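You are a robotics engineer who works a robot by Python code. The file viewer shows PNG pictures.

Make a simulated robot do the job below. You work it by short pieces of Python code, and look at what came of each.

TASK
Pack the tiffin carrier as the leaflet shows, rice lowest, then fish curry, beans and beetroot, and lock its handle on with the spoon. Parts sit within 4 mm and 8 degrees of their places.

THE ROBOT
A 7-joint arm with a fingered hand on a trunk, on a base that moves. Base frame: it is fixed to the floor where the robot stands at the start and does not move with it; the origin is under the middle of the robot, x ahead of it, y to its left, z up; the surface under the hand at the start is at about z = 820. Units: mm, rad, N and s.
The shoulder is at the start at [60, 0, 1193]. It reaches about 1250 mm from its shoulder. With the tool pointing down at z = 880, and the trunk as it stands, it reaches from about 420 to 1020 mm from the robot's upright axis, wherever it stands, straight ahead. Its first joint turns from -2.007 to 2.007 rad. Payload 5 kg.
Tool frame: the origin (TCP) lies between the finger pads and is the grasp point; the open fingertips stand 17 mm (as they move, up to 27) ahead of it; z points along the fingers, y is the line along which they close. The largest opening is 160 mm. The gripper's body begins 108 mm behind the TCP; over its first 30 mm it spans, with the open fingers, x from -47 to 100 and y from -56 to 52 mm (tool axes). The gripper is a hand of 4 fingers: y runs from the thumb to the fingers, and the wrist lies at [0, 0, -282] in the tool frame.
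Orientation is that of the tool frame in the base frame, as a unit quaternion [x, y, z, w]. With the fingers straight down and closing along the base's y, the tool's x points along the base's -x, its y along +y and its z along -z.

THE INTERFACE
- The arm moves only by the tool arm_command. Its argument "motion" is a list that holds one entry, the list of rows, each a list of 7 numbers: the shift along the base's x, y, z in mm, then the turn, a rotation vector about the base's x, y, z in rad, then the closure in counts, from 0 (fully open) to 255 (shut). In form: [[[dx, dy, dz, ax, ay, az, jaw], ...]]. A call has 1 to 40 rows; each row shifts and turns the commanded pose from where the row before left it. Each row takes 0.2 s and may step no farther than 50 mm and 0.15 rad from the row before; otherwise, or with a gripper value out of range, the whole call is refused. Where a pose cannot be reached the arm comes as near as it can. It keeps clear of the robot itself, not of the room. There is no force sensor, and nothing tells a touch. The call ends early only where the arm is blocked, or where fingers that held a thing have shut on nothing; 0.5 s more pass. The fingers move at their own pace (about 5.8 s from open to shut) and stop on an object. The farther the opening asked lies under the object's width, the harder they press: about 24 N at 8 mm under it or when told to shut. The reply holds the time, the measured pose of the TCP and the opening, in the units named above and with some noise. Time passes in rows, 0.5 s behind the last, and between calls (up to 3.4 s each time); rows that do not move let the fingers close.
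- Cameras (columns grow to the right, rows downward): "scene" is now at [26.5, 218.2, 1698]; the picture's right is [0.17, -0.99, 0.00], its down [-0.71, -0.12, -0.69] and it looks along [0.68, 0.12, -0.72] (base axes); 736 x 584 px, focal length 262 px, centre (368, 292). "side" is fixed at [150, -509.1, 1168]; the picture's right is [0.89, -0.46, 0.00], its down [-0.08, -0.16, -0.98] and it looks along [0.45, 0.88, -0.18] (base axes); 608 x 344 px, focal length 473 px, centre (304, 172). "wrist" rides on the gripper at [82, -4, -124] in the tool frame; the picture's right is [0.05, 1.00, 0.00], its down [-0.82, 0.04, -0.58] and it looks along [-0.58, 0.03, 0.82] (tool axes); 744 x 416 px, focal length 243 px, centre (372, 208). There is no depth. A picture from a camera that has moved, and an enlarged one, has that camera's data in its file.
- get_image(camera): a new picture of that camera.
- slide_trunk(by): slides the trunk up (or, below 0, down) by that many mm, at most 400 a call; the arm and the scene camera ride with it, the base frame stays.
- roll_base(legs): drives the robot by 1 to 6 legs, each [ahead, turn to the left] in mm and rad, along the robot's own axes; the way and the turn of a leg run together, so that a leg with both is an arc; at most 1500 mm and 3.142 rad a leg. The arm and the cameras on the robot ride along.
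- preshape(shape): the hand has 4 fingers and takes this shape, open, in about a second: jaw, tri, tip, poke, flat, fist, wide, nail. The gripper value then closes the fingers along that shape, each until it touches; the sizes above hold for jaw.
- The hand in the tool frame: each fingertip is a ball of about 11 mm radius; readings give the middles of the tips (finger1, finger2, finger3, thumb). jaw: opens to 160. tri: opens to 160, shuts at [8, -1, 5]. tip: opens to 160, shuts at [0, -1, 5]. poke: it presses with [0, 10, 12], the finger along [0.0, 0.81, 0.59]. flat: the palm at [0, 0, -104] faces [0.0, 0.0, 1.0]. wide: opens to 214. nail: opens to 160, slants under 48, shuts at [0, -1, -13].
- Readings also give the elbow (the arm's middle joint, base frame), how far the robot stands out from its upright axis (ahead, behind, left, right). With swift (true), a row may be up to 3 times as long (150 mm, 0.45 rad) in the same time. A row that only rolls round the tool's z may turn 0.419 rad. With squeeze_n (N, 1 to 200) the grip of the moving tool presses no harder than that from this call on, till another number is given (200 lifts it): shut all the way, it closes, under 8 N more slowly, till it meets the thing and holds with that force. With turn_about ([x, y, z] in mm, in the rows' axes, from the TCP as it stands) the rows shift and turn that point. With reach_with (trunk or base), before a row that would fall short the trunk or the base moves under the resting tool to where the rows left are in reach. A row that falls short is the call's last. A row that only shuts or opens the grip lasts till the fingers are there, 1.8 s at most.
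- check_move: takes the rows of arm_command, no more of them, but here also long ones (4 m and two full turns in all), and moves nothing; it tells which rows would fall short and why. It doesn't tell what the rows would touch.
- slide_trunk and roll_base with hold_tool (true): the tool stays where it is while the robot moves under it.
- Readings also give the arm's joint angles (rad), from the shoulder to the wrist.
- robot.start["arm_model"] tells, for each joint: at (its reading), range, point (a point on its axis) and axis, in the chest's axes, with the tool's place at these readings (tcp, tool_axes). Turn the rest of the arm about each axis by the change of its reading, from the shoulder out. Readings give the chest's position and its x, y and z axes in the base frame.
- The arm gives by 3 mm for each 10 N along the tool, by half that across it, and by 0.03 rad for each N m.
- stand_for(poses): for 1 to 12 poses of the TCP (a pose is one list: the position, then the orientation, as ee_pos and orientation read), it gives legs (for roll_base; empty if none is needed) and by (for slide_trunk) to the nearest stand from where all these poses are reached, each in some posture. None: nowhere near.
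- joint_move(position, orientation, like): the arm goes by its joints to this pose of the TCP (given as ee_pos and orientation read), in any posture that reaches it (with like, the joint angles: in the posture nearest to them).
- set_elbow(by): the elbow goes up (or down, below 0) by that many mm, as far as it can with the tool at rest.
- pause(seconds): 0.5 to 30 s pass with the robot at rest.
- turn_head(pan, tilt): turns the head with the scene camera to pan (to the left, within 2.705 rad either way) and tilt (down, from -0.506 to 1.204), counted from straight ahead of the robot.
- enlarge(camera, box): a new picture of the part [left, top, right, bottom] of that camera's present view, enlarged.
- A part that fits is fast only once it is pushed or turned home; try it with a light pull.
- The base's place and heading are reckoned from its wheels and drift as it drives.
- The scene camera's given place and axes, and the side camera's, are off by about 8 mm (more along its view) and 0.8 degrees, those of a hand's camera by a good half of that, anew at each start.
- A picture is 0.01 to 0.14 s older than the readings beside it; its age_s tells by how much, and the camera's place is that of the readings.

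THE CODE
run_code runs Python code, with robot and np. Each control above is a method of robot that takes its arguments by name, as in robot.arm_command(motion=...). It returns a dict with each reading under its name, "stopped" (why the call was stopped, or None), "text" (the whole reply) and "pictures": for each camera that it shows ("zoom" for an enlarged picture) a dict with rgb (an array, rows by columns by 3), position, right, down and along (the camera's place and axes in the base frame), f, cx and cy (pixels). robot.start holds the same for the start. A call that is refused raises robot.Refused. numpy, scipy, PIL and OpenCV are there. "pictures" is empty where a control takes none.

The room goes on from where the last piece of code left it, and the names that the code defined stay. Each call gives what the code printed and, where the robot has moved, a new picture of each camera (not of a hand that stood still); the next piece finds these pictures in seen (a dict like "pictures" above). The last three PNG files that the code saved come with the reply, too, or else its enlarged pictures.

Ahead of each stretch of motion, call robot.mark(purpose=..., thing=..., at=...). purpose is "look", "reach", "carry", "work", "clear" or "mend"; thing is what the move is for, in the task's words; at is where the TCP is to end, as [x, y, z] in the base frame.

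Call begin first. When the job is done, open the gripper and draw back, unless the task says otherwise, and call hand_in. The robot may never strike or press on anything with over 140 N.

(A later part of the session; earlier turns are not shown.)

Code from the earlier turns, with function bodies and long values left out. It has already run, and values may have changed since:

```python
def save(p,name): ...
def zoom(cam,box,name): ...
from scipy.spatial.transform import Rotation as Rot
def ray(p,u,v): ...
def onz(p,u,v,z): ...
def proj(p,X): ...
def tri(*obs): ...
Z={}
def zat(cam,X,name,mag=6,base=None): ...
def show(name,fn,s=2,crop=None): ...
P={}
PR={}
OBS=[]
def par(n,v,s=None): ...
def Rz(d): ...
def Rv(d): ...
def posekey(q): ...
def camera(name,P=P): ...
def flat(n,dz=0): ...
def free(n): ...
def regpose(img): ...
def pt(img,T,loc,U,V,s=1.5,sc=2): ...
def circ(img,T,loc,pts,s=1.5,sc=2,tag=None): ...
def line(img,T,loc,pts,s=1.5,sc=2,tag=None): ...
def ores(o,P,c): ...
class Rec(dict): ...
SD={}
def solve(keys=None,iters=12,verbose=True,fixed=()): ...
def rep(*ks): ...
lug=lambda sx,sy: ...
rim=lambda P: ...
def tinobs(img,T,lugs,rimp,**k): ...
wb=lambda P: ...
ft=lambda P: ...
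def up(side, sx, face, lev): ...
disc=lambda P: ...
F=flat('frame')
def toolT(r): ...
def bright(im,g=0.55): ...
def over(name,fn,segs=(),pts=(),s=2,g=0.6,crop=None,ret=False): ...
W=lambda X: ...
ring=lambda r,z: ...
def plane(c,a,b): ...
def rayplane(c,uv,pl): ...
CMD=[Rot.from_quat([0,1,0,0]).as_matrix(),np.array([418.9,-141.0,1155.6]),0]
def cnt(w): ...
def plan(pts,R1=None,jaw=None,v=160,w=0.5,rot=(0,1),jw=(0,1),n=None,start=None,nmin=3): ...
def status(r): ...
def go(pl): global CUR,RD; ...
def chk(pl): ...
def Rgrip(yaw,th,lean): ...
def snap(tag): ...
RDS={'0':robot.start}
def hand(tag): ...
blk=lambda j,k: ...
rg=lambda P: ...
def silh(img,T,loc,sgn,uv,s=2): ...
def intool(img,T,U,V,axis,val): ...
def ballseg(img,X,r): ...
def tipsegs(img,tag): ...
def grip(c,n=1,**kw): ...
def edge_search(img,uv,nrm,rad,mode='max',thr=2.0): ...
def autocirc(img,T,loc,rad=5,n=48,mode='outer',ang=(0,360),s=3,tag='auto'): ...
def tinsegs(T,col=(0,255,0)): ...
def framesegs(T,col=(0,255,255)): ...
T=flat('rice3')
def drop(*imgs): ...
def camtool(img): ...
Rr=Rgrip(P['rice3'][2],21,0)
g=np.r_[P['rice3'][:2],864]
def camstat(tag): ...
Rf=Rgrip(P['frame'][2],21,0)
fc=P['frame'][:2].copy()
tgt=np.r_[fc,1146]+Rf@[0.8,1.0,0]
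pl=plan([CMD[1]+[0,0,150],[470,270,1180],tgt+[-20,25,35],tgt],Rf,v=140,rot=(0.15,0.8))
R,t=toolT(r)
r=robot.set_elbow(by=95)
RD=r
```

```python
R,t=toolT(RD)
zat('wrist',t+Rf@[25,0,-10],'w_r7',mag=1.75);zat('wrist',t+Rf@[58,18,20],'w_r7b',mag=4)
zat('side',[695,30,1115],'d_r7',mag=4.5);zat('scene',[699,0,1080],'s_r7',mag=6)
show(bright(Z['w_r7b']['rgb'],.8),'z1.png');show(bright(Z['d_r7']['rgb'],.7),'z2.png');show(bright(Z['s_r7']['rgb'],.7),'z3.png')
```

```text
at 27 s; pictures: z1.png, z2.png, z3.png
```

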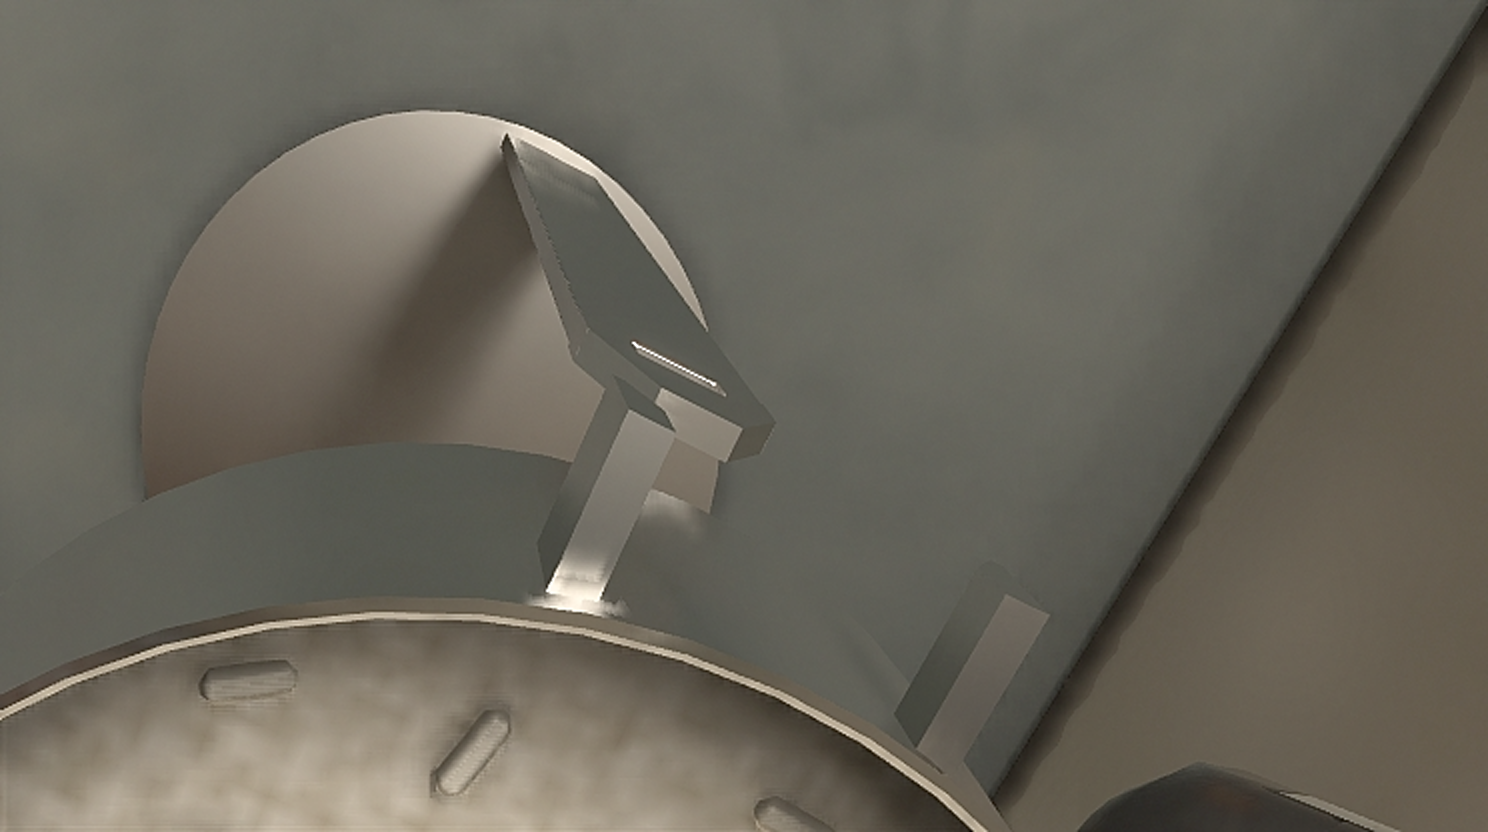

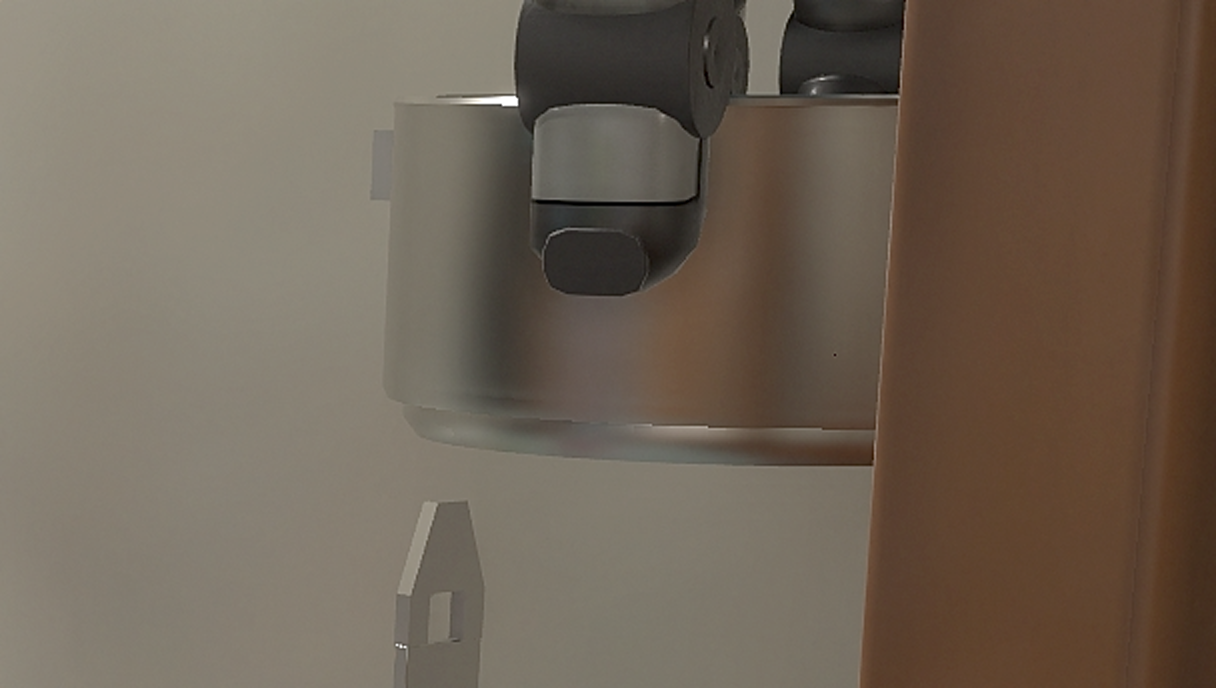

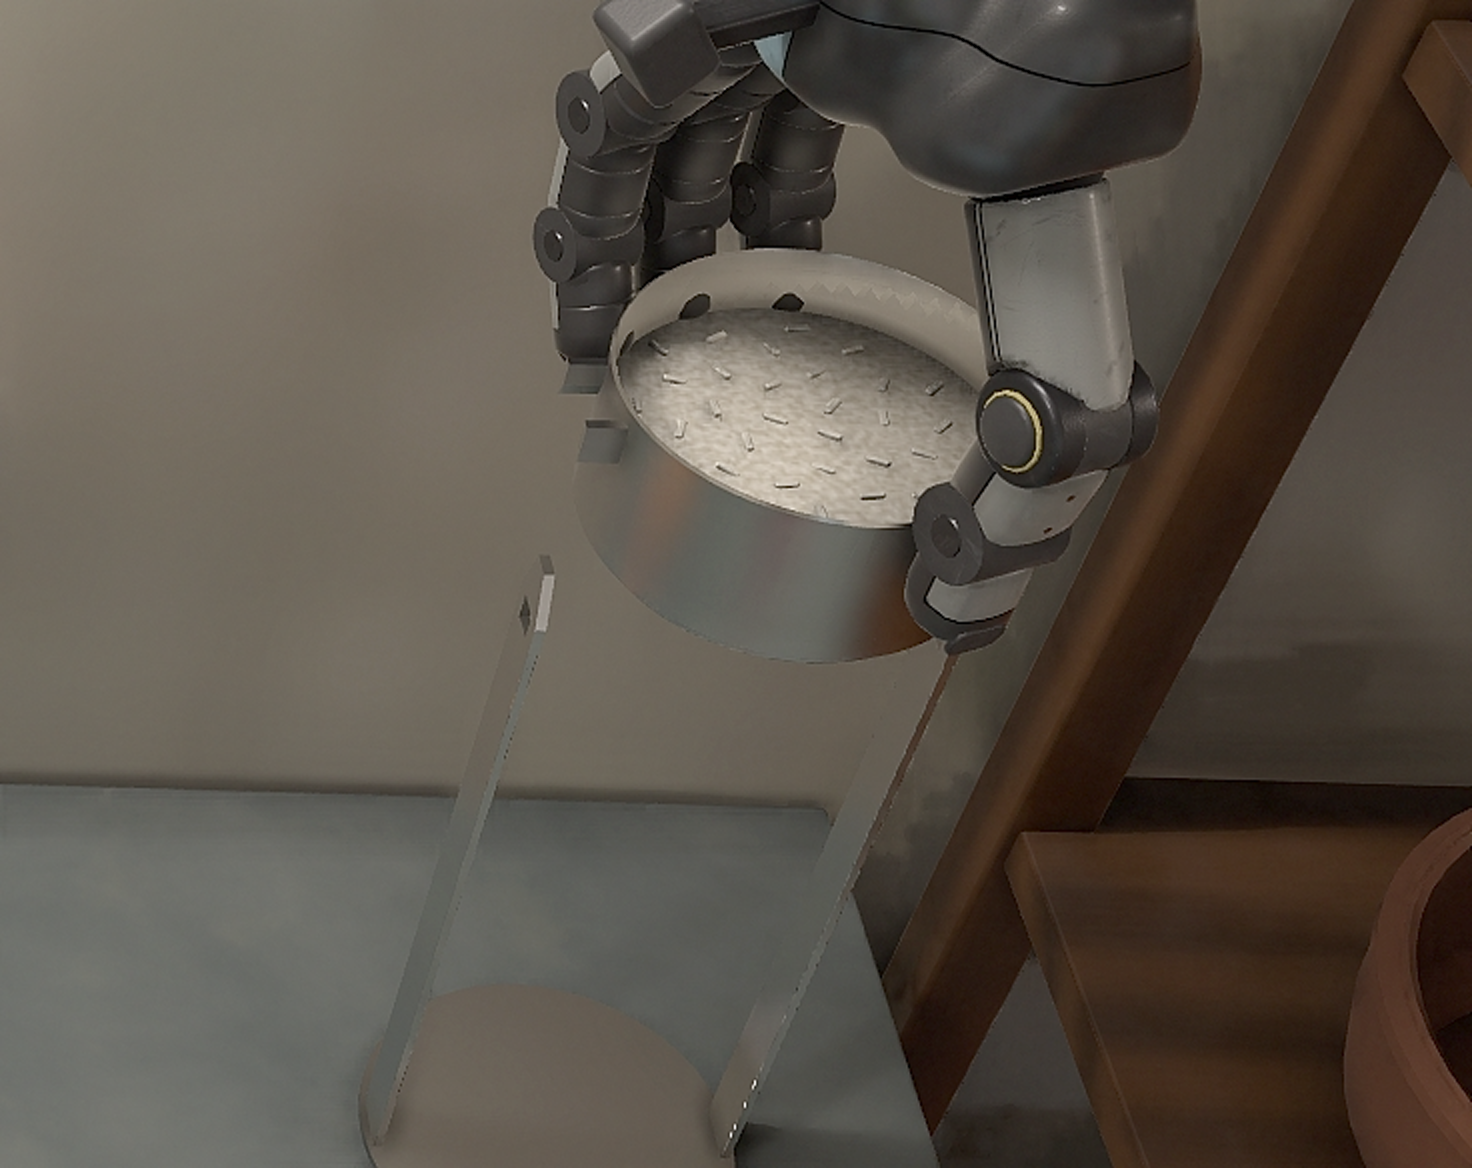

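```python
par('r7',[700,1,1103,0,0,7]);T=free('r7')
def ups(img,d,Fr=None,**k):
    for a,uv in d.items(): pt(img,Fr or F,up(*a),*uv,**k)
tinobs('w_r7b',T,{(-1,1):(651.5,419.5),(1,1):(1027.5,604.5)},[(390,611),(0,711),(690,655),(940,789)],s=2)
circ('w_r7b',T,wb,[(410,443),(146,499),(570,462)],s=3)
ups('w_r7b',{(1,-1,1,'top'):(662,388),(1,1,1,'top'):(742,429),(1,1,0,'top'):(727,462),(1,1,1,'sh'):(775,423),(1,-1,1,'base'):(508,133),(1,1,1,'base'):(597,179)})
circ('w_r7b',F,disc,[(432,110),(141,420)])
tinobs('d_r7',T,{},[(480,106),(850,106),(850,94)],s=2);circ('d_r7',T,wb,[(690,426),(860,429),(450,412)]);circ('d_r7',T,ft,[(860,466),(640,459)],s=2.5)
silh('d_r7',T,lambda P:(P['tin'][0],6,54),-1,[(394,110),(384,385)],s=1.5);print(ores(OBS[-1],P,camera('d_r7')))
ups('d_r7',{(1,-1,1,'top'):(423,502),(1,-1,0,'top'):(437,503),(1,1,0,'top'):(467,501),(1,-1,1,'sh'):(397,595),(1,-1,0,'sh'):(411,596),(1,1,0,'sh'):(484,589)})
tinobs('s_r7',T,{(-1,1):(586,424)},[(785,248),(610,355),(880,529),(720,488)]);circ('s_r7',T,wb,[(815,663),(640,604)],s=2)
ups('s_r7',{(1,-1,1,'top'):(542,575),(1,-1,0,'top'):(554,575),(1,-1,1,'sh'):(535,630),(1,-1,0,'sh'):(546,630)});circ('s_r7',F,disc,[(515,983),(360,1105)],s=2)
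solve(verbose=False);autocirc('w_r7',T,rim,4,n=30);solve(verbose=5);rep('r7','frame','tin','fr','c_wrist')
def relframe(T,Fr=None,h=5):
    Rt,tt=T(P);Rf_,tf=(Fr or F)(P);Rr_=Rf_.T@Rt
    print('rel bottom',Rf_.T@(tt+Rt@[0,0,h]-tf),'rel top',Rf_.T@(tt+Rt@[0,0,54.5]-tf),'rot',np.degrees(Rot.from_matrix(Rr_).as_rotvec()))
relframe(T)
R,t=camtool('W7');print('in tool',R.T@(T(P)[1]-t))
AM=robot.start['arm_model']
def fk(q):
    R=np.eye(3);t=np.zeros(3);ax=[];pp=[]
    for i in range(7):
        a=np.array(AM['axis'][i]);p=np.array(AM['point'][i]);ax.append(R@a);pp.append(R@p+t)
        Ri=Rot.from_rotvec(a*(q[i]-AM['at'][i])).as_matrix();t=R@(p-Ri@p)+t;R=R@Ri
    return R@np.array(AM['tool_axes']).T,R@np.array(AM['tcp'])+t,np.array(ax),np.array(pp)
def simik(q,pl,kn=0.0,q0=None,wt=np.ones(7),ch=None):
    q=np.array(q,float);out=[];ch=np.array(RD['chest position']) if ch is None else ch
    for p_,R_ in zip(pl['pos'],pl['Rs']):
        for it in range(6):
            R,t,ax,pp=fk(q);J=np.vstack([np.cross(ax,t-pp).T/1000,ax.T])
            e=np.r_[(p_-ch-t)/1000,Rot.from_matrix(R_@R.T).as_rotvec()]
            Ji=np.diag(1/wt)@J.T@np.linalg.inv(J@np.diag(1/wt)@J.T+1e-7*np.eye(6))
            q+=Ji@e/max(1,4-it)
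            if kn and it==0: q+=kn*(np.eye(7)-Ji@J)@(q0-q)
        out.append((q.copy(),fk(q)[3][3]+ch,fk(q)[3][5]+ch))
    return out
o=simik(RDS['5']['joint angles'],pl);print(o[-1],RDS['6']['joint angles'])
pl0=plan([[410,60,1150],[322,480,1060],[320,497,935]],Rgrip(7.6,15,3.5),cnt(135),rot=(0.1,0.85),v=190,start=[Rot.from_quat([0,1,0,0]).as_matrix(),np.array([418.9,-141.0,1155.6]),0])
o=simik(RDS['0']['joint angles'],pl0);print(o[-1],RDS['1']['joint angles'])
```

```text
[-5.69 -3.81]
{'w_rice4': (0.78, 1.8), 'w_r7b': (0.91, 2.6), 'd_r7': (0.51, 1.3), 's_r7': (0.68, 1.6), 'w_r7': (0.78, 1.9)}
r7 [ 698.78    0.27 1103.21   -0.27   -0.29    7.82] +- [0.68 0.72 0.76 0.14 0.15 0.16]
frame [700.01   0.18   7.46] +- [0.67 0.69 0.13]
tin [55.11 54.59 64.17 12.72  5.26 50.8   5.78] +- [0.07 0.36 0.08 0.05 0.1  1.   0.34]
fr [ 56.42  59.48   9.84   4.     4.78   3.08 251.1  267.12 242.16  62.05] +- [0.12 0.12 0.07 0.06 0.11 0.41 0.45 0.46 0.45 0.13]
c_wrist [-0.57 -0.83 -3.74  0.1  -0.24  0.06] +- [0.73 0.75 0.9  0.06 0.07 0.09]
rel bottom [ -1.23   0.27 288.31] rel top [ -1.45   0.53 337.81] rot [-0.31 -0.25  0.37]
in tool [-0.79 -2.52 43.7 ]
(array([ 0.87,  0.8 ,  1.34,  1.75, -0.82,  1.28,  0.17]), array([ 326.89, -252.06, 1533.47]), array([ 699.32,    1.43, 1427.7 ])) [0.873, 0.799, 1.342, 1.754, -0.817, 1.276, 0.173]
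(array([-0.57,  0.64,  0.67,  2.11, -0.8 ,  0.63,  1.42]), array([ 321.23,  198.94, 1571.57]), array([ 302.99,  494.76, 1216.18])) [-0.393, 0.759, 0.906, 2.105, -1.011, 0.761, 1.578]
at 27 s; pictures: none, as the robot has not moved
```

```python
def postgap(e,w):
    s=np.linspace(0,1,30)[:,None];pts=np.vstack([e+(w-e)*s,e+(np.array([60,0,1194])-e)*s])[:,:2]
    cor=np.array([[505,-195],[560,-188],[700,-170],[850,-150]]);return float(np.linalg.norm(pts[:,None]-cor,axis=2).min())
def elb(pl,q=None):
    o=simik(q if q is not None else RD['joint angles'],pl);print('n',len(pl['rows']),'end q',o[-1][0],'elbow',o[-1][1],'least shelf gap (axis)',round(min(postgap(e,w) for _,e,w in o)));return o[-1][0]
def correct(T,zbot,Fr=None,off=(0,0),gain=1,rot=True):
    Rt,tt=T(P);Rf_,tf=(Fr or F)(P);dR=Rf_@Rt.T if rot else np.eye(3)
    goal=tf+Rf_@[off[0],off[1],0];goal[2]=zbot
    return dR@CMD[0],goal+dR@(CMD[1]-tt)
Rn,pn=correct(T,1084);print(pn-CMD[1])
elb(plan([pn,pn-[0,0,262]],Rn))
robot.mark(purpose='carry',thing='rice tin',at=[700,1,866])
r=go(plan([pn+[0,0,12],pn],Rn,v=25,rot=(0,.6)));snap('8');camstat('8')
def autoline(img,T,A,B,rad=4,n=6,span=(.1,.9),mode='near',s=2.5,tag=None):
    if tag: OBS[:]=[o for o in OBS if not(o['img']==img and o.get('tag')==tag)]
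    R,t=T(P);c=camera(img);a,b=R@np.array(A(P))+t,R@np.array(B(P))+t
    u0,u1=proj(c,a+(b-a)*span[0]),proj(c,a+(b-a)*span[1]);uv=u0+(u1-u0)*np.linspace(0,1,n)[:,None];d=(u1-u0)/np.linalg.norm(u1-u0)
    e=edge_search(img,uv,np.tile([-d[1],d[0]],(n,1)),rad,mode,thr=1.5)
    if len(e): line(img,T,lambda P:(A(P),B(P)),e,s=s,sc=1,tag=tag)
def autosil(img,T,sgn,rz=lambda P:(P['tin'][0],8,36),**k):
    def f(i):
        def g(P):
            R,t=T(P);v=rz(P);r=v[0];o=R.T@(camera(img,P)['position']-t);a=np.arctan2(o[1],o[0])+sgn*np.arccos(r/np.hypot(o[0],o[1]));return [r*np.cos(a),r*np.sin(a),v[i]]
        return g
    autoline(img,T,f(1),f(2),tag='sil%d'%sgn,**k)
def carry_pose(Tprev,imgprev,imgnew,name):
    c0,c1=camera(imgprev),camera(imgnew);Rt,tt=Tprev(P);M=c1['R']@c0['R'].T
    Rn=M@Rt;tn=c1['position']+M@(tt-c0['position']);setfree(name,Rn,tn);return free(name)
def setfree(name,Rn,tn):
    ax=np.cross([0,0,1],Rn[:,2]);tl=np.degrees(ax/max(1e-9,np.linalg.norm(ax))*np.arccos(np.clip(Rn[2,2],-1,1)));Y=Rv(tl).T@Rn
    par(name,[*tn,tl[0],tl[1],np.degrees(np.arctan2(Y[1,0],Y[0,0]))])
def look_tin(tag,Tprev,imgprev,fit=True):
    T=carry_pose(Tprev,imgprev,'W'+tag,'t'+tag);R,t=toolT(RD);Rt,tt=T(P);PR['t'+tag]=(P['t'+tag].copy(),np.array([3,3,3,1,1,1.]))
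    w,wb_,d,s='w_t'+tag,'w_tb'+tag,'d_t'+tag,'s_t'+tag
    zat('wrist',t+R@[22,0,-10],w,mag=1.7);zat('wrist',tt+Rt@[0,61,25],wb_,mag=4)
    zat('side',tt+[-5,30,15],d,mag=4.5);zat('scene',tt+[0,0,10],s,mag=6)
    keys=['t'+tag,posekey(Z[w]),posekey(Z[s])]
    for rad in ((9,4,2.5) if fit else ()):
        autocirc(w,T,rim,rad,n=30);autocirc(s,T,rim,rad,n=16,ang=(-30,170));autocirc(s,T,wb,rad,n=8,ang=(115,185),tag='wb',mode='near')
        autosil(d,T,-1,rad=rad);autocirc(d,T,wb,rad,n=8,ang=(160,235),tag='wb',mode='near')
        for sx in (1,-1):
            for e in (1.5,-1.5):
                L=lambda y,sx=sx,e=e:(lambda P:[sx*P['tin'][3]+e,y,P['tin'][1]-P['tin'][4]])
                autoline(wb_,T,L(57),L(64),rad=rad*1.5,n=3,tag='lug%d%d'%(sx,e))
        autoline(wb_,F,up(1,1,1,'base'),up(1,1,1,'sh'),rad=rad,span=(.75,.97),tag='u1',n=4)
        autoline(wb_,F,up(1,-1,1,'top'),up(1,1,1,'top'),rad=rad*1.3,span=(.3,.9),n=3,tag='u2')
        autoline(wb_,F,up(1,1,0,'top'),up(1,1,1,'top'),rad=rad,span=(.3,.7),n=2,tag='u3')
        autoline(wb_,F,up(1,-1,0,'top'),up(1,1,0,'top'),rad=rad*1.3,span=(.4,.9),n=3,tag='u4')
        for fc_ in (0,1): autoline(s,F,up(1,-1,fc_,'top'),up(1,-1,fc_,'sh'),rad=2.5,n=3,tag='u%d'%fc_)
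        solve(keys,verbose=4 if rad<3 else False)
    rep(*keys);relframe(T)
    sg=tinsegs(T)+framesegs(F)+[(ring(*wb(P))@T(P)[0].T+T(P)[1],(255,255,0))]
    over(wb_,'z1.png',sg,g=.8);over(d,'z2.png',sg,g=.7);over(s,'z3.png',sg,g=.7,crop=(300,150,1200,950))
    return T
T8=look_tin('8',T,'W7')
```

```text
[  1.45  -0.29 -19.21]
n 9 end q [ 0.35  0.82  0.46  1.86 -0.59  0.61 -0.01] elbow [ 433.91 -115.32 1505.53] least shelf gap (axis) 101
t 28.1 stopped None pos [ 701.8    1.6 1126.7] err [ 1.05  0.47 -0.09] rot err deg [-0.02 -0.31 -0.12] w 94.4
 tips [[30.2, 53.9, 6.2], [0.3, 60.7, 5.9], [-29.6, 54.0, 6.5], [0.0, -66.6, 4.6]] q [0.511, 0.485, 0.67, 1.766, -0.342, 1.011, -0.199] elbow [301.7, -105.7, 1617.9] chest [-0.3, 0.7, 1192.9]
by camera: err [ 1.77 -0.22  0.58] [ 0.16 -0.14 -0.05]
{'w_t8': (0.51, 1.7), 's_t8': (0.74, 1.7), 'd_t8': (0.35, 0.8), 'w_tb8': (0.41, 1.0)}
t8 [ 700.15   -0.73 1083.43    0.15    0.06    7.25] +- [0.2  0.2  0.24 0.2  0.24 0.16]
n_wrist_660.4_70.3_1251.8 [-0.56  0.01 -0.1  -0.03  0.02 -0.02] +- [0.24 0.21 0.32 0.06 0.07 0.08]
n_scene_26.7_218.3_1698.2 [ 0.09 -0.07  0.03  0.01 -0.02 -0.02] +- [0.48 0.47 0.48 0.06 0.04 0.06]
rel bottom [  0.02  -0.93 268.53] rel top [  0.06  -1.07 318.03] rot [ 0.16  0.04 -0.21]
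at 28 s; pictures: scene, wrist, side, z1.png, z2.png, z3.png
```

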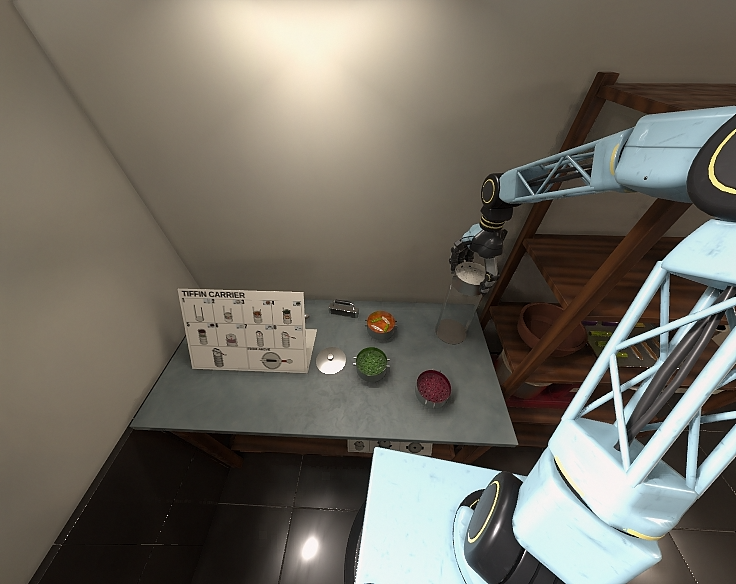

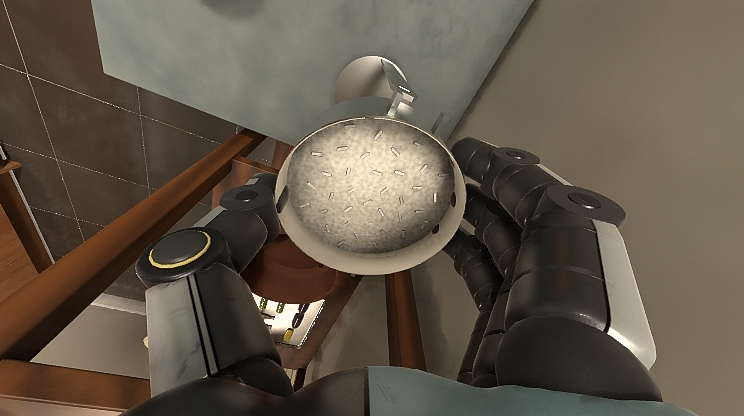

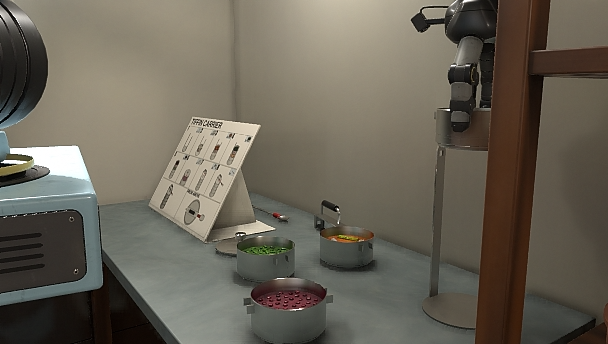

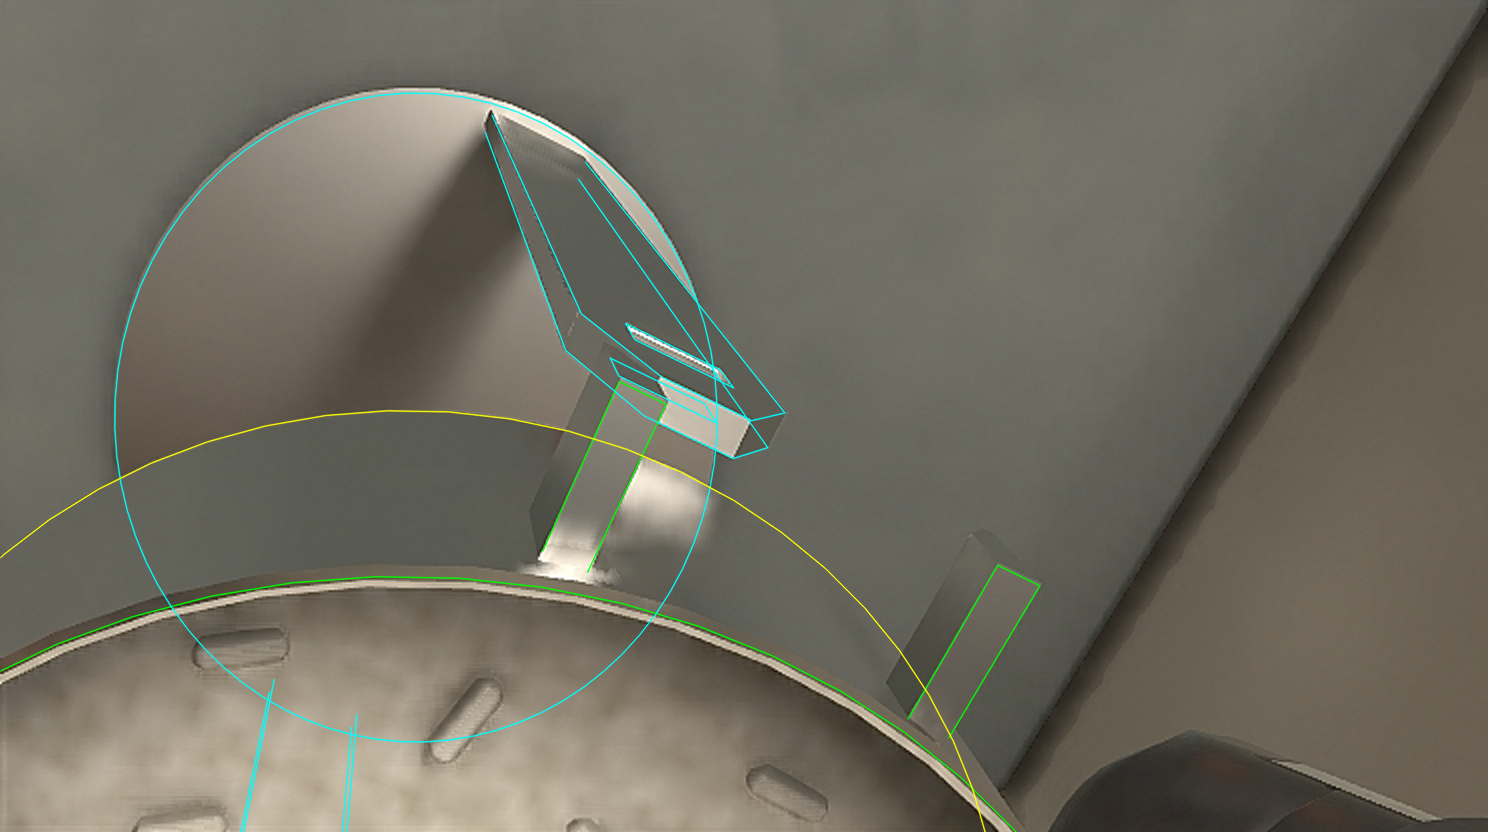

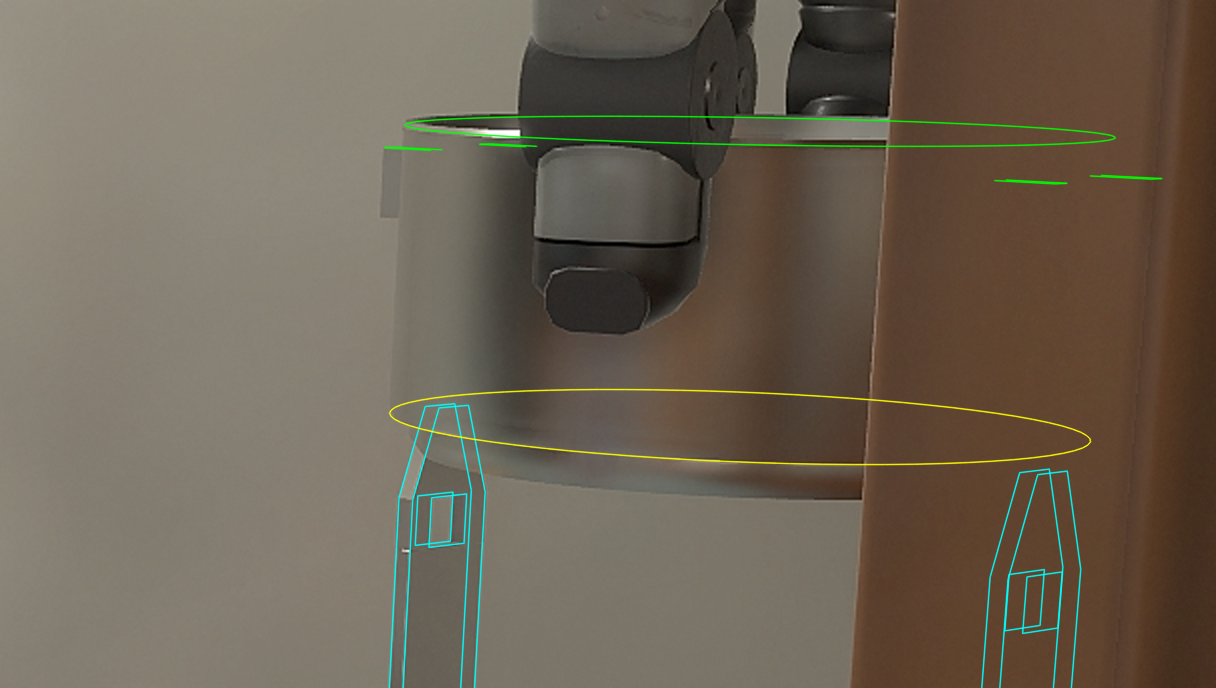

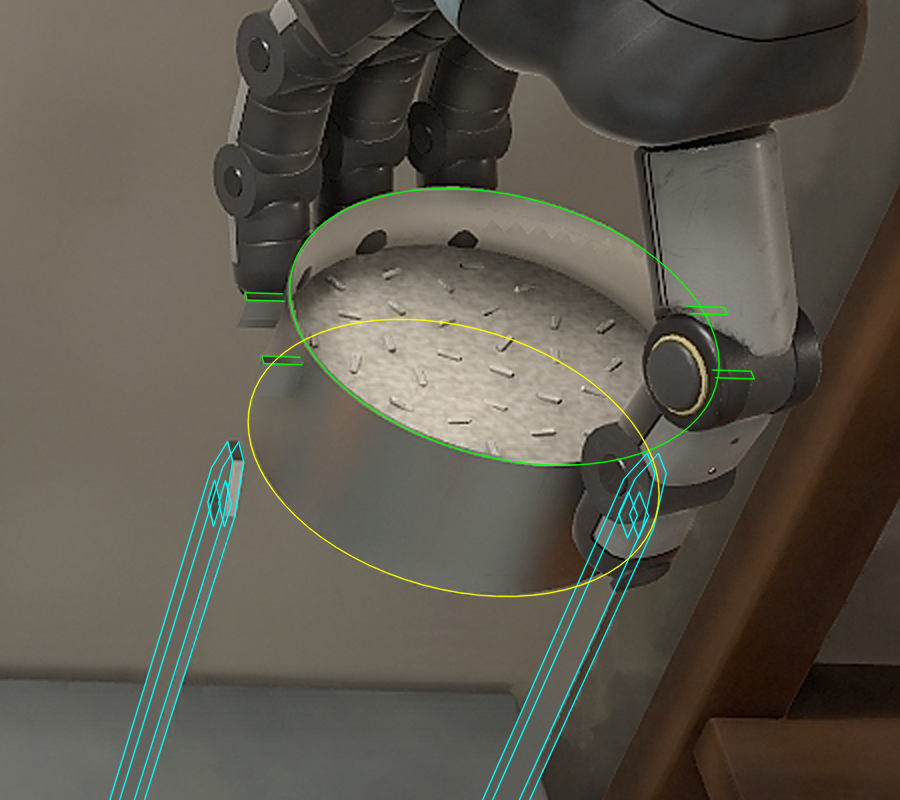

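```python
def slide(T,zbot,v=40,gain=.85,Fr=None,rot=True,off=(0,0),lead=1.0):
    Rn,pn=correct(T,zbot,Fr,rot=rot,off=off);d=pn-CMD[1];d[:2]*=gain;pn=CMD[1]+d
    Rn=Rot.from_rotvec(gain*Rot.from_matrix(Rn@CMD[0].T).as_rotvec()).as_matrix()@CMD[0]
    p1=CMD[1]+[d[0],d[1],-lead];a=plan([p1],Rn,n=1);b=plan([pn],v=v,start=a['end'])
    return join(a,b)
def join(*ps):
    return dict(rows=np.vstack([p['rows'] for p in ps]),end=ps[-1]['end'],pos=np.vstack([p['pos'] for p in ps]),Rs=sum([list(p['Rs']) for p in ps],[]))
r=go(slide(T8,1075,v=15,lead=.3));snap('9');camstat('9')
T9=look_tin('9',T8,'W8')
```

```text
t 29.3 stopped None pos [ 700.3    1.4 1120.1] err [-0.29 -0.6   1.75] rot err deg [ 0.12 -0.26 -0.29] w 94.4
 tips [[30.2, 53.9, 6.2], [0.3, 60.7, 5.9], [-29.6, 54.0, 6.5], [0.0, -66.6, 4.6]] q [0.506, 0.49, 0.665, 1.778, -0.347, 0.995, -0.192] elbow [305.5, -106.2, 1615.7] chest [-0.3, 0.7, 1192.9]
by camera: err [-1.23  0.46  1.7 ] [ 0.13 -0.08 -0.25]
{'w_t9': (0.54, 1.6), 's_t9': (0.52, 1.2), 'd_t9': (0.4, 0.6), 'w_tb9': (0.4, 0.7)}
t9 [ 698.58    0.78 1075.47    0.12   -0.28    7.2 ] +- [0.2  0.2  0.24 0.2  0.25 0.16]
n_wrist_657.3_72.2_1244.3 [ 0.53 -0.04 -0.53  0.02 -0.06 -0.02] +- [0.24 0.2  0.33 0.06 0.07 0.08]
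n_scene_26.6_218.3_1698.2 [ 0.07 -0.07  0.06 -0.   -0.03 -0.02] +- [0.48 0.47 0.48 0.06 0.04 0.06]
rel bottom [ -1.37   0.77 260.57] rel top [ -1.62   0.7  310.07] rot [ 0.08 -0.29 -0.26]
at 29 s; pictures: scene, wrist, side, z1.png, z2.png, z3.png
```

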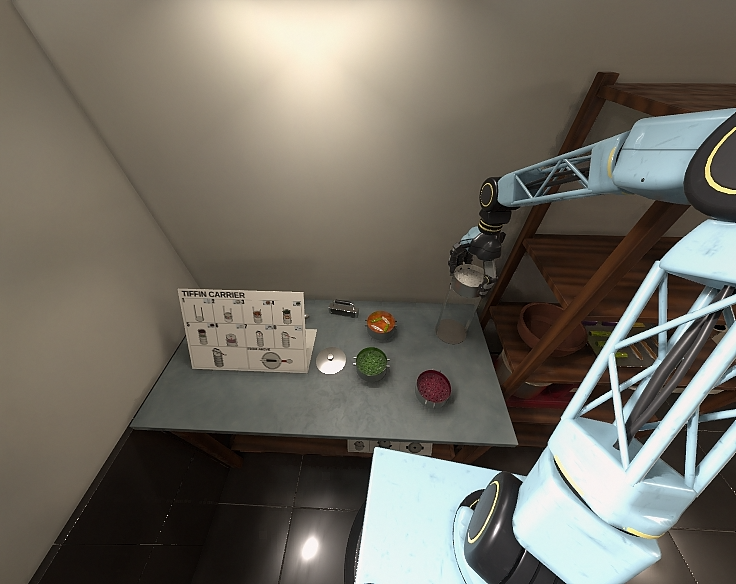

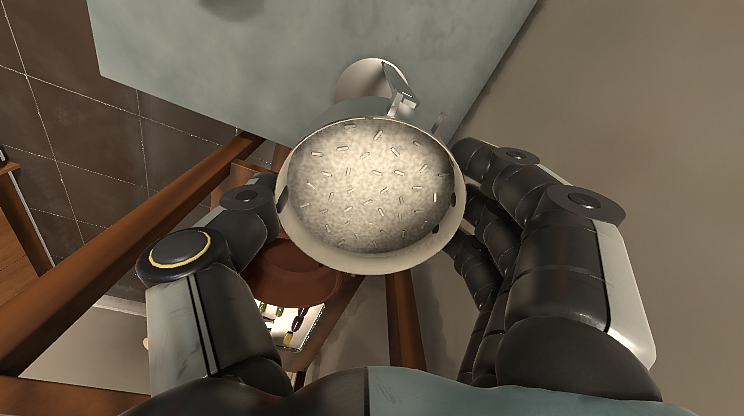

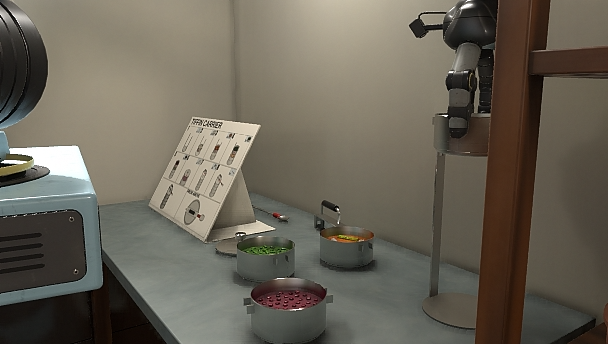

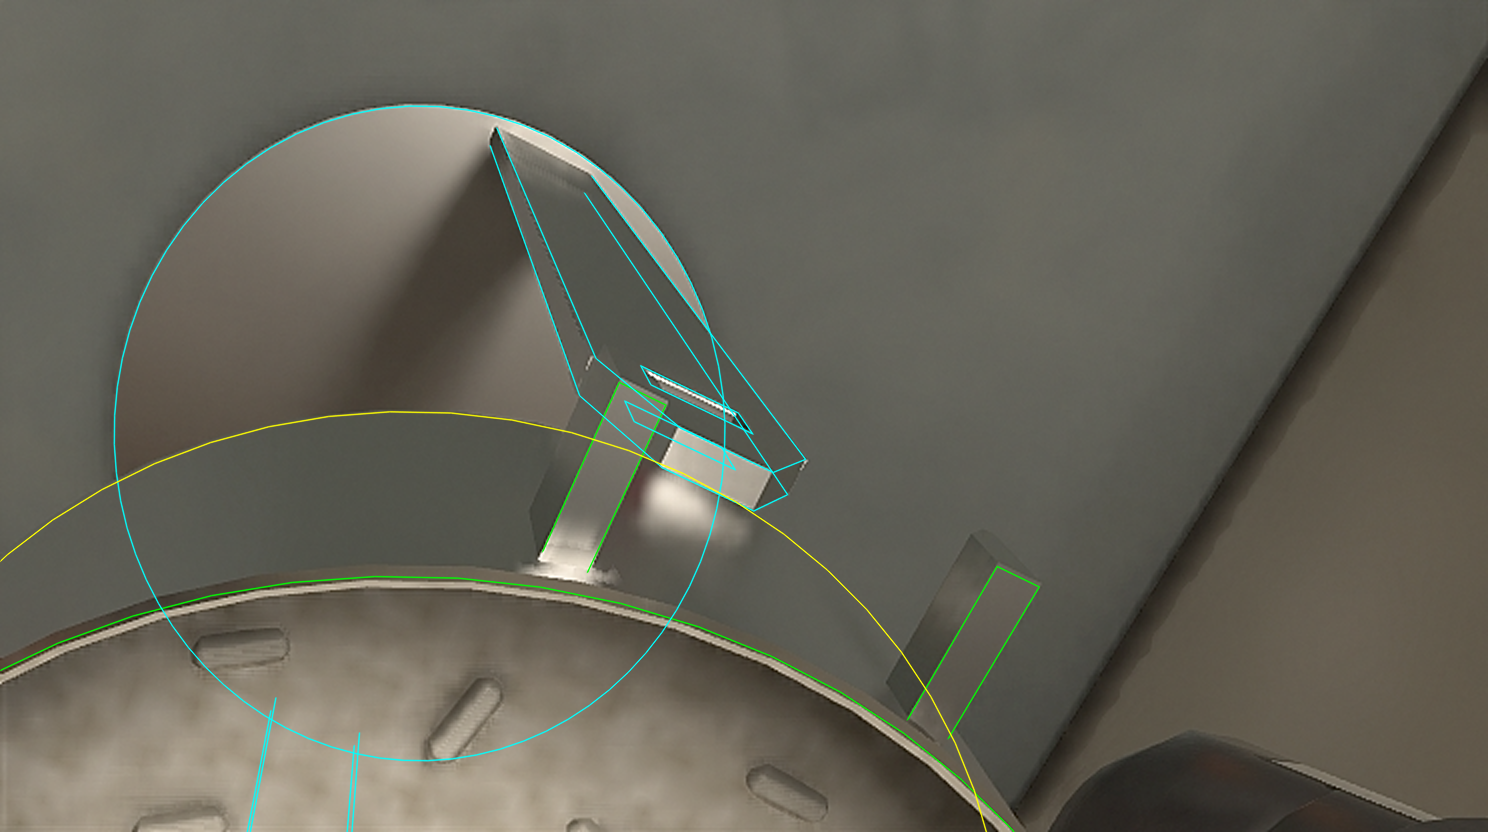

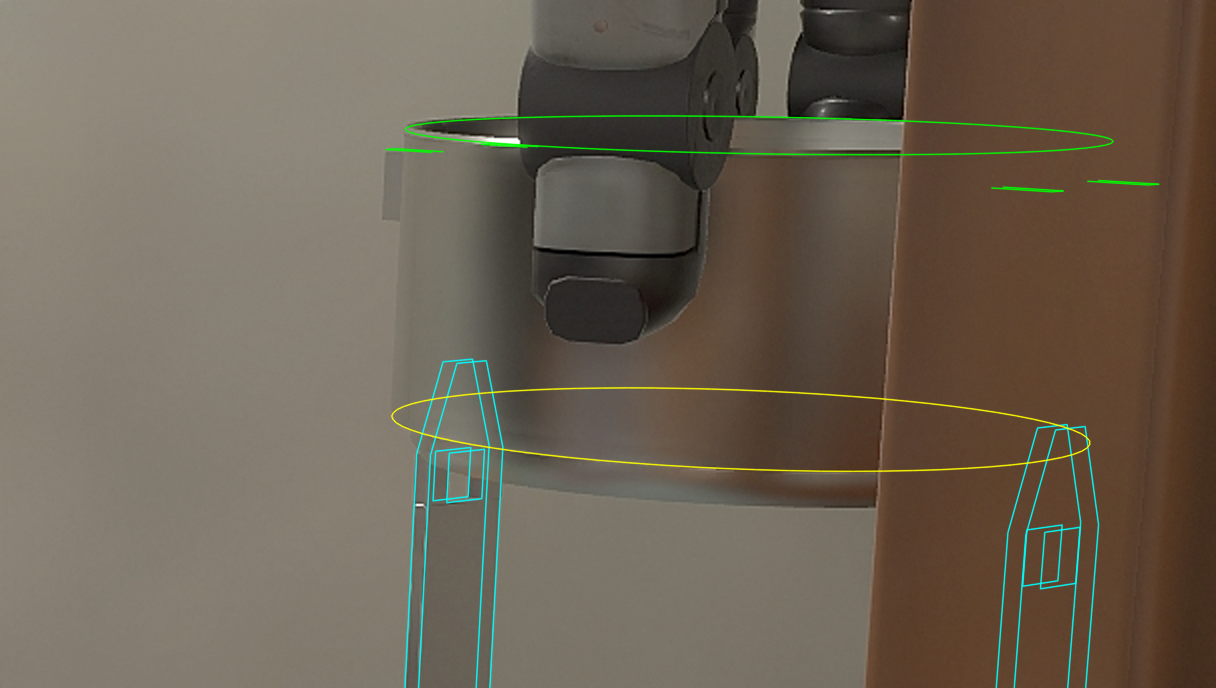

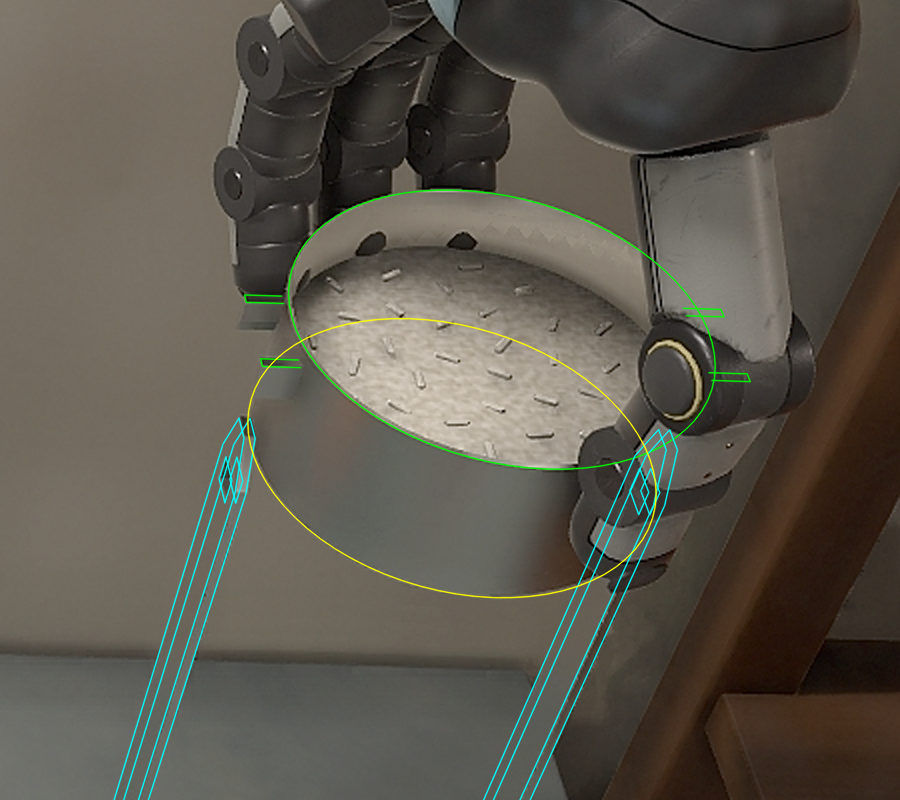

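```python
r=go(slide(T9,948,v=45,gain=.4));snap('10');camstat('10')
T10=look_tin('10',T9,'W9',fit=False)
zat('scene',[699,0,1070],'s_p10',mag=6);zat('side',[695,25,1095],'d_p10',mag=4.5)
sg=tinsegs(T10)+framesegs(F)
over('W10','z1.png',sg,g=.8);over('d_p10','z2.png',sg,g=.7);over('s_p10','z3.png',sg,g=.7)
```

```text
t 32.8 stopped None pos [700.6   0.5 991.6] err [-0.64 -1.3   0.73] rot err deg [0.01 0.26 0.07] w 94.8
 tips [[30.2, 53.9, 6.2], [0.3, 60.7, 5.9], [-29.9, 55.1, 6.3], [0.0, -66.6, 4.6]] q [0.422, 0.642, 0.559, 1.847, -0.454, 0.794, -0.122] elbow [369.2, -115.9, 1570.4] chest [-0.1, 0.7, 1192.9]
by camera: err [ 0.31 -0.18  0.65] [0.16 0.44 0.17]
t10 [699.6   -0.09 947.47   0.1    0.49   7.74] +- None
Traceback (most recent call last):
  File "code29", line 3, in <module>
    T10=look_tin('10',T9,'W9',fit=False)
  File "code27", line 52, in look_tin
    rep(*keys);relframe(T)
    ~~~^^^^^^^
  File "code9", line 87, in rep
    for k in ks: print(k,P[k],'+-',SD.get(k))
                         ~^^^
KeyError: 'n_wrist_660.2_71.0_1116.2'
at 33 s; pictures: scene, wrist, side, 126_zoom.png, 127_zoom.png, 128_zoom.png
```

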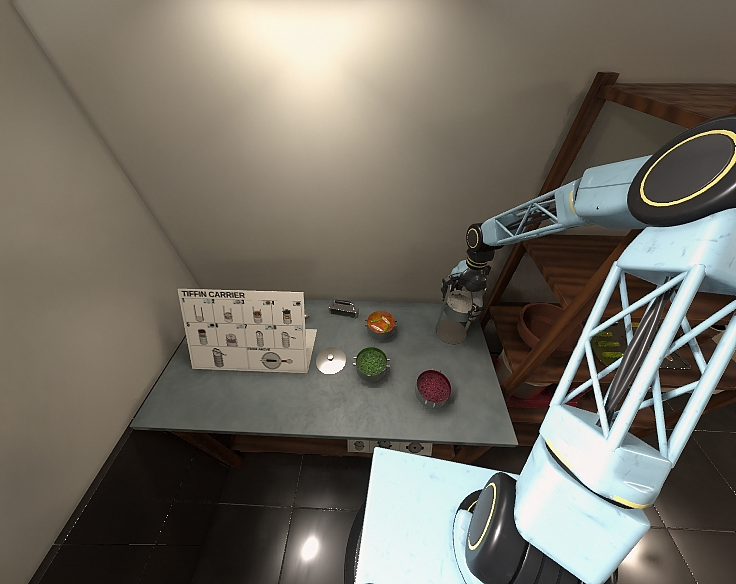

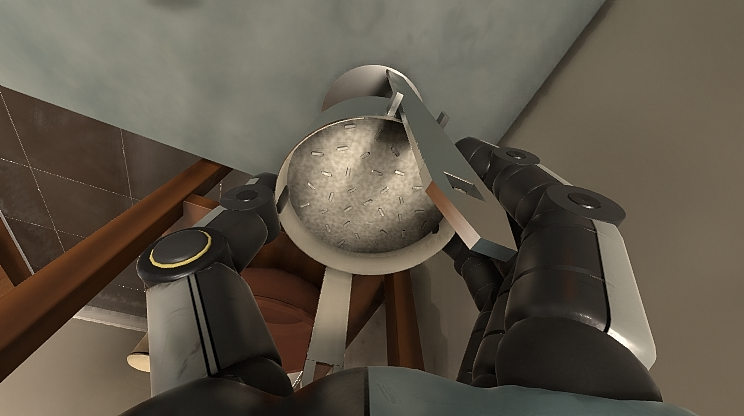

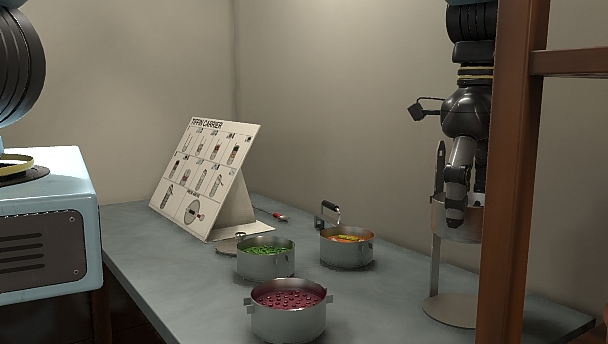

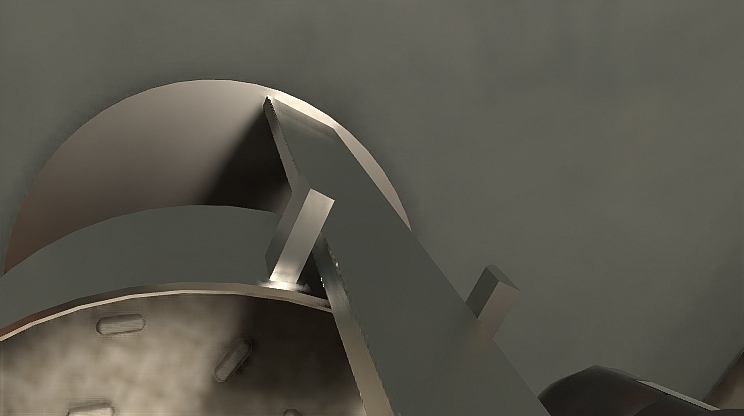

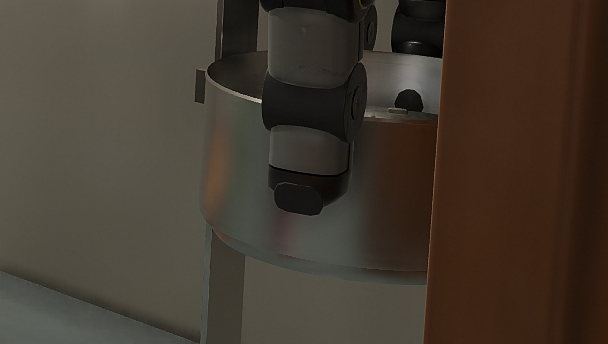

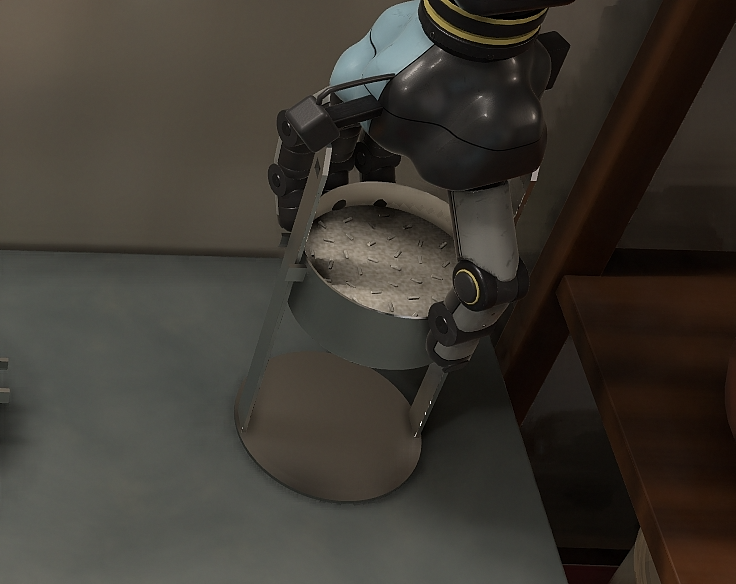

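```python
def rep(*ks):
    for k in ks:
        if k in P: print(k,P[k],'+-',SD.get(k))
T10=free('t10')
R,t=camtool('W10');Rf_,tf=F(P)
for sd in (1,-1): print([R.T@(Rf_@np.array(up(sd,sx,0,'sh')(P))+tf-t) for sx in (-1,1)])
r=go(plan([CMD[1]-[0,0,52]],v=25));snap('11');camstat('11')
def glance(tag,Tprev,prev,z=1070):
    T=carry_pose(Tprev,'W'+prev,'W'+tag,'t'+tag);relframe(T)
    zat('scene',[699,0,z-70],'s_p'+tag,mag=5.5);zat('side',[695,25,z-60],'d_p'+tag,mag=1.8)
    sg=tinsegs(T)+framesegs(F)
    over('W'+tag,'z1.png',sg,g=.8);over('d_p'+tag,'z2.png',sg,g=.7);over('s_p'+tag,'z3.png',sg,g=.7,crop=(300,0,1250,1168));return T
T11=glance('11',T10,'10')
```

```text
[array([ 56.5 ,   8.15, -78.97]), array([ 49.46,  26.54, -79.23])]
[array([-48.88, -32.18, -79.68]), array([-55.92, -13.8 , -79.93])]
t 35.5 stopped None pos [701.2   2.7 939.8] err [-0.04  0.9   0.93] rot err deg [0.01 0.26 0.07] w 94.8
 tips [[30.2, 53.9, 6.2], [0.3, 60.7, 5.9], [-29.9, 55.1, 6.3], [0.0, -66.6, 4.6]] q [0.394, 0.714, 0.525, 1.859, -0.515, 0.719, -0.073] elbow [395.2, -113.7, 1546.4] chest [-0.3, 0.6, 1192.5]
by camera: err [0.04 2.63 0.97] [0.26 0.24 0.18]
rel bottom [-0.15  2.64 80.89] rel top [  0.18   2.36 130.39] rot [0.33 0.39 0.29]
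at 35 s; pictures: scene, wrist, side, z1.png, z2.png, z3.png
```

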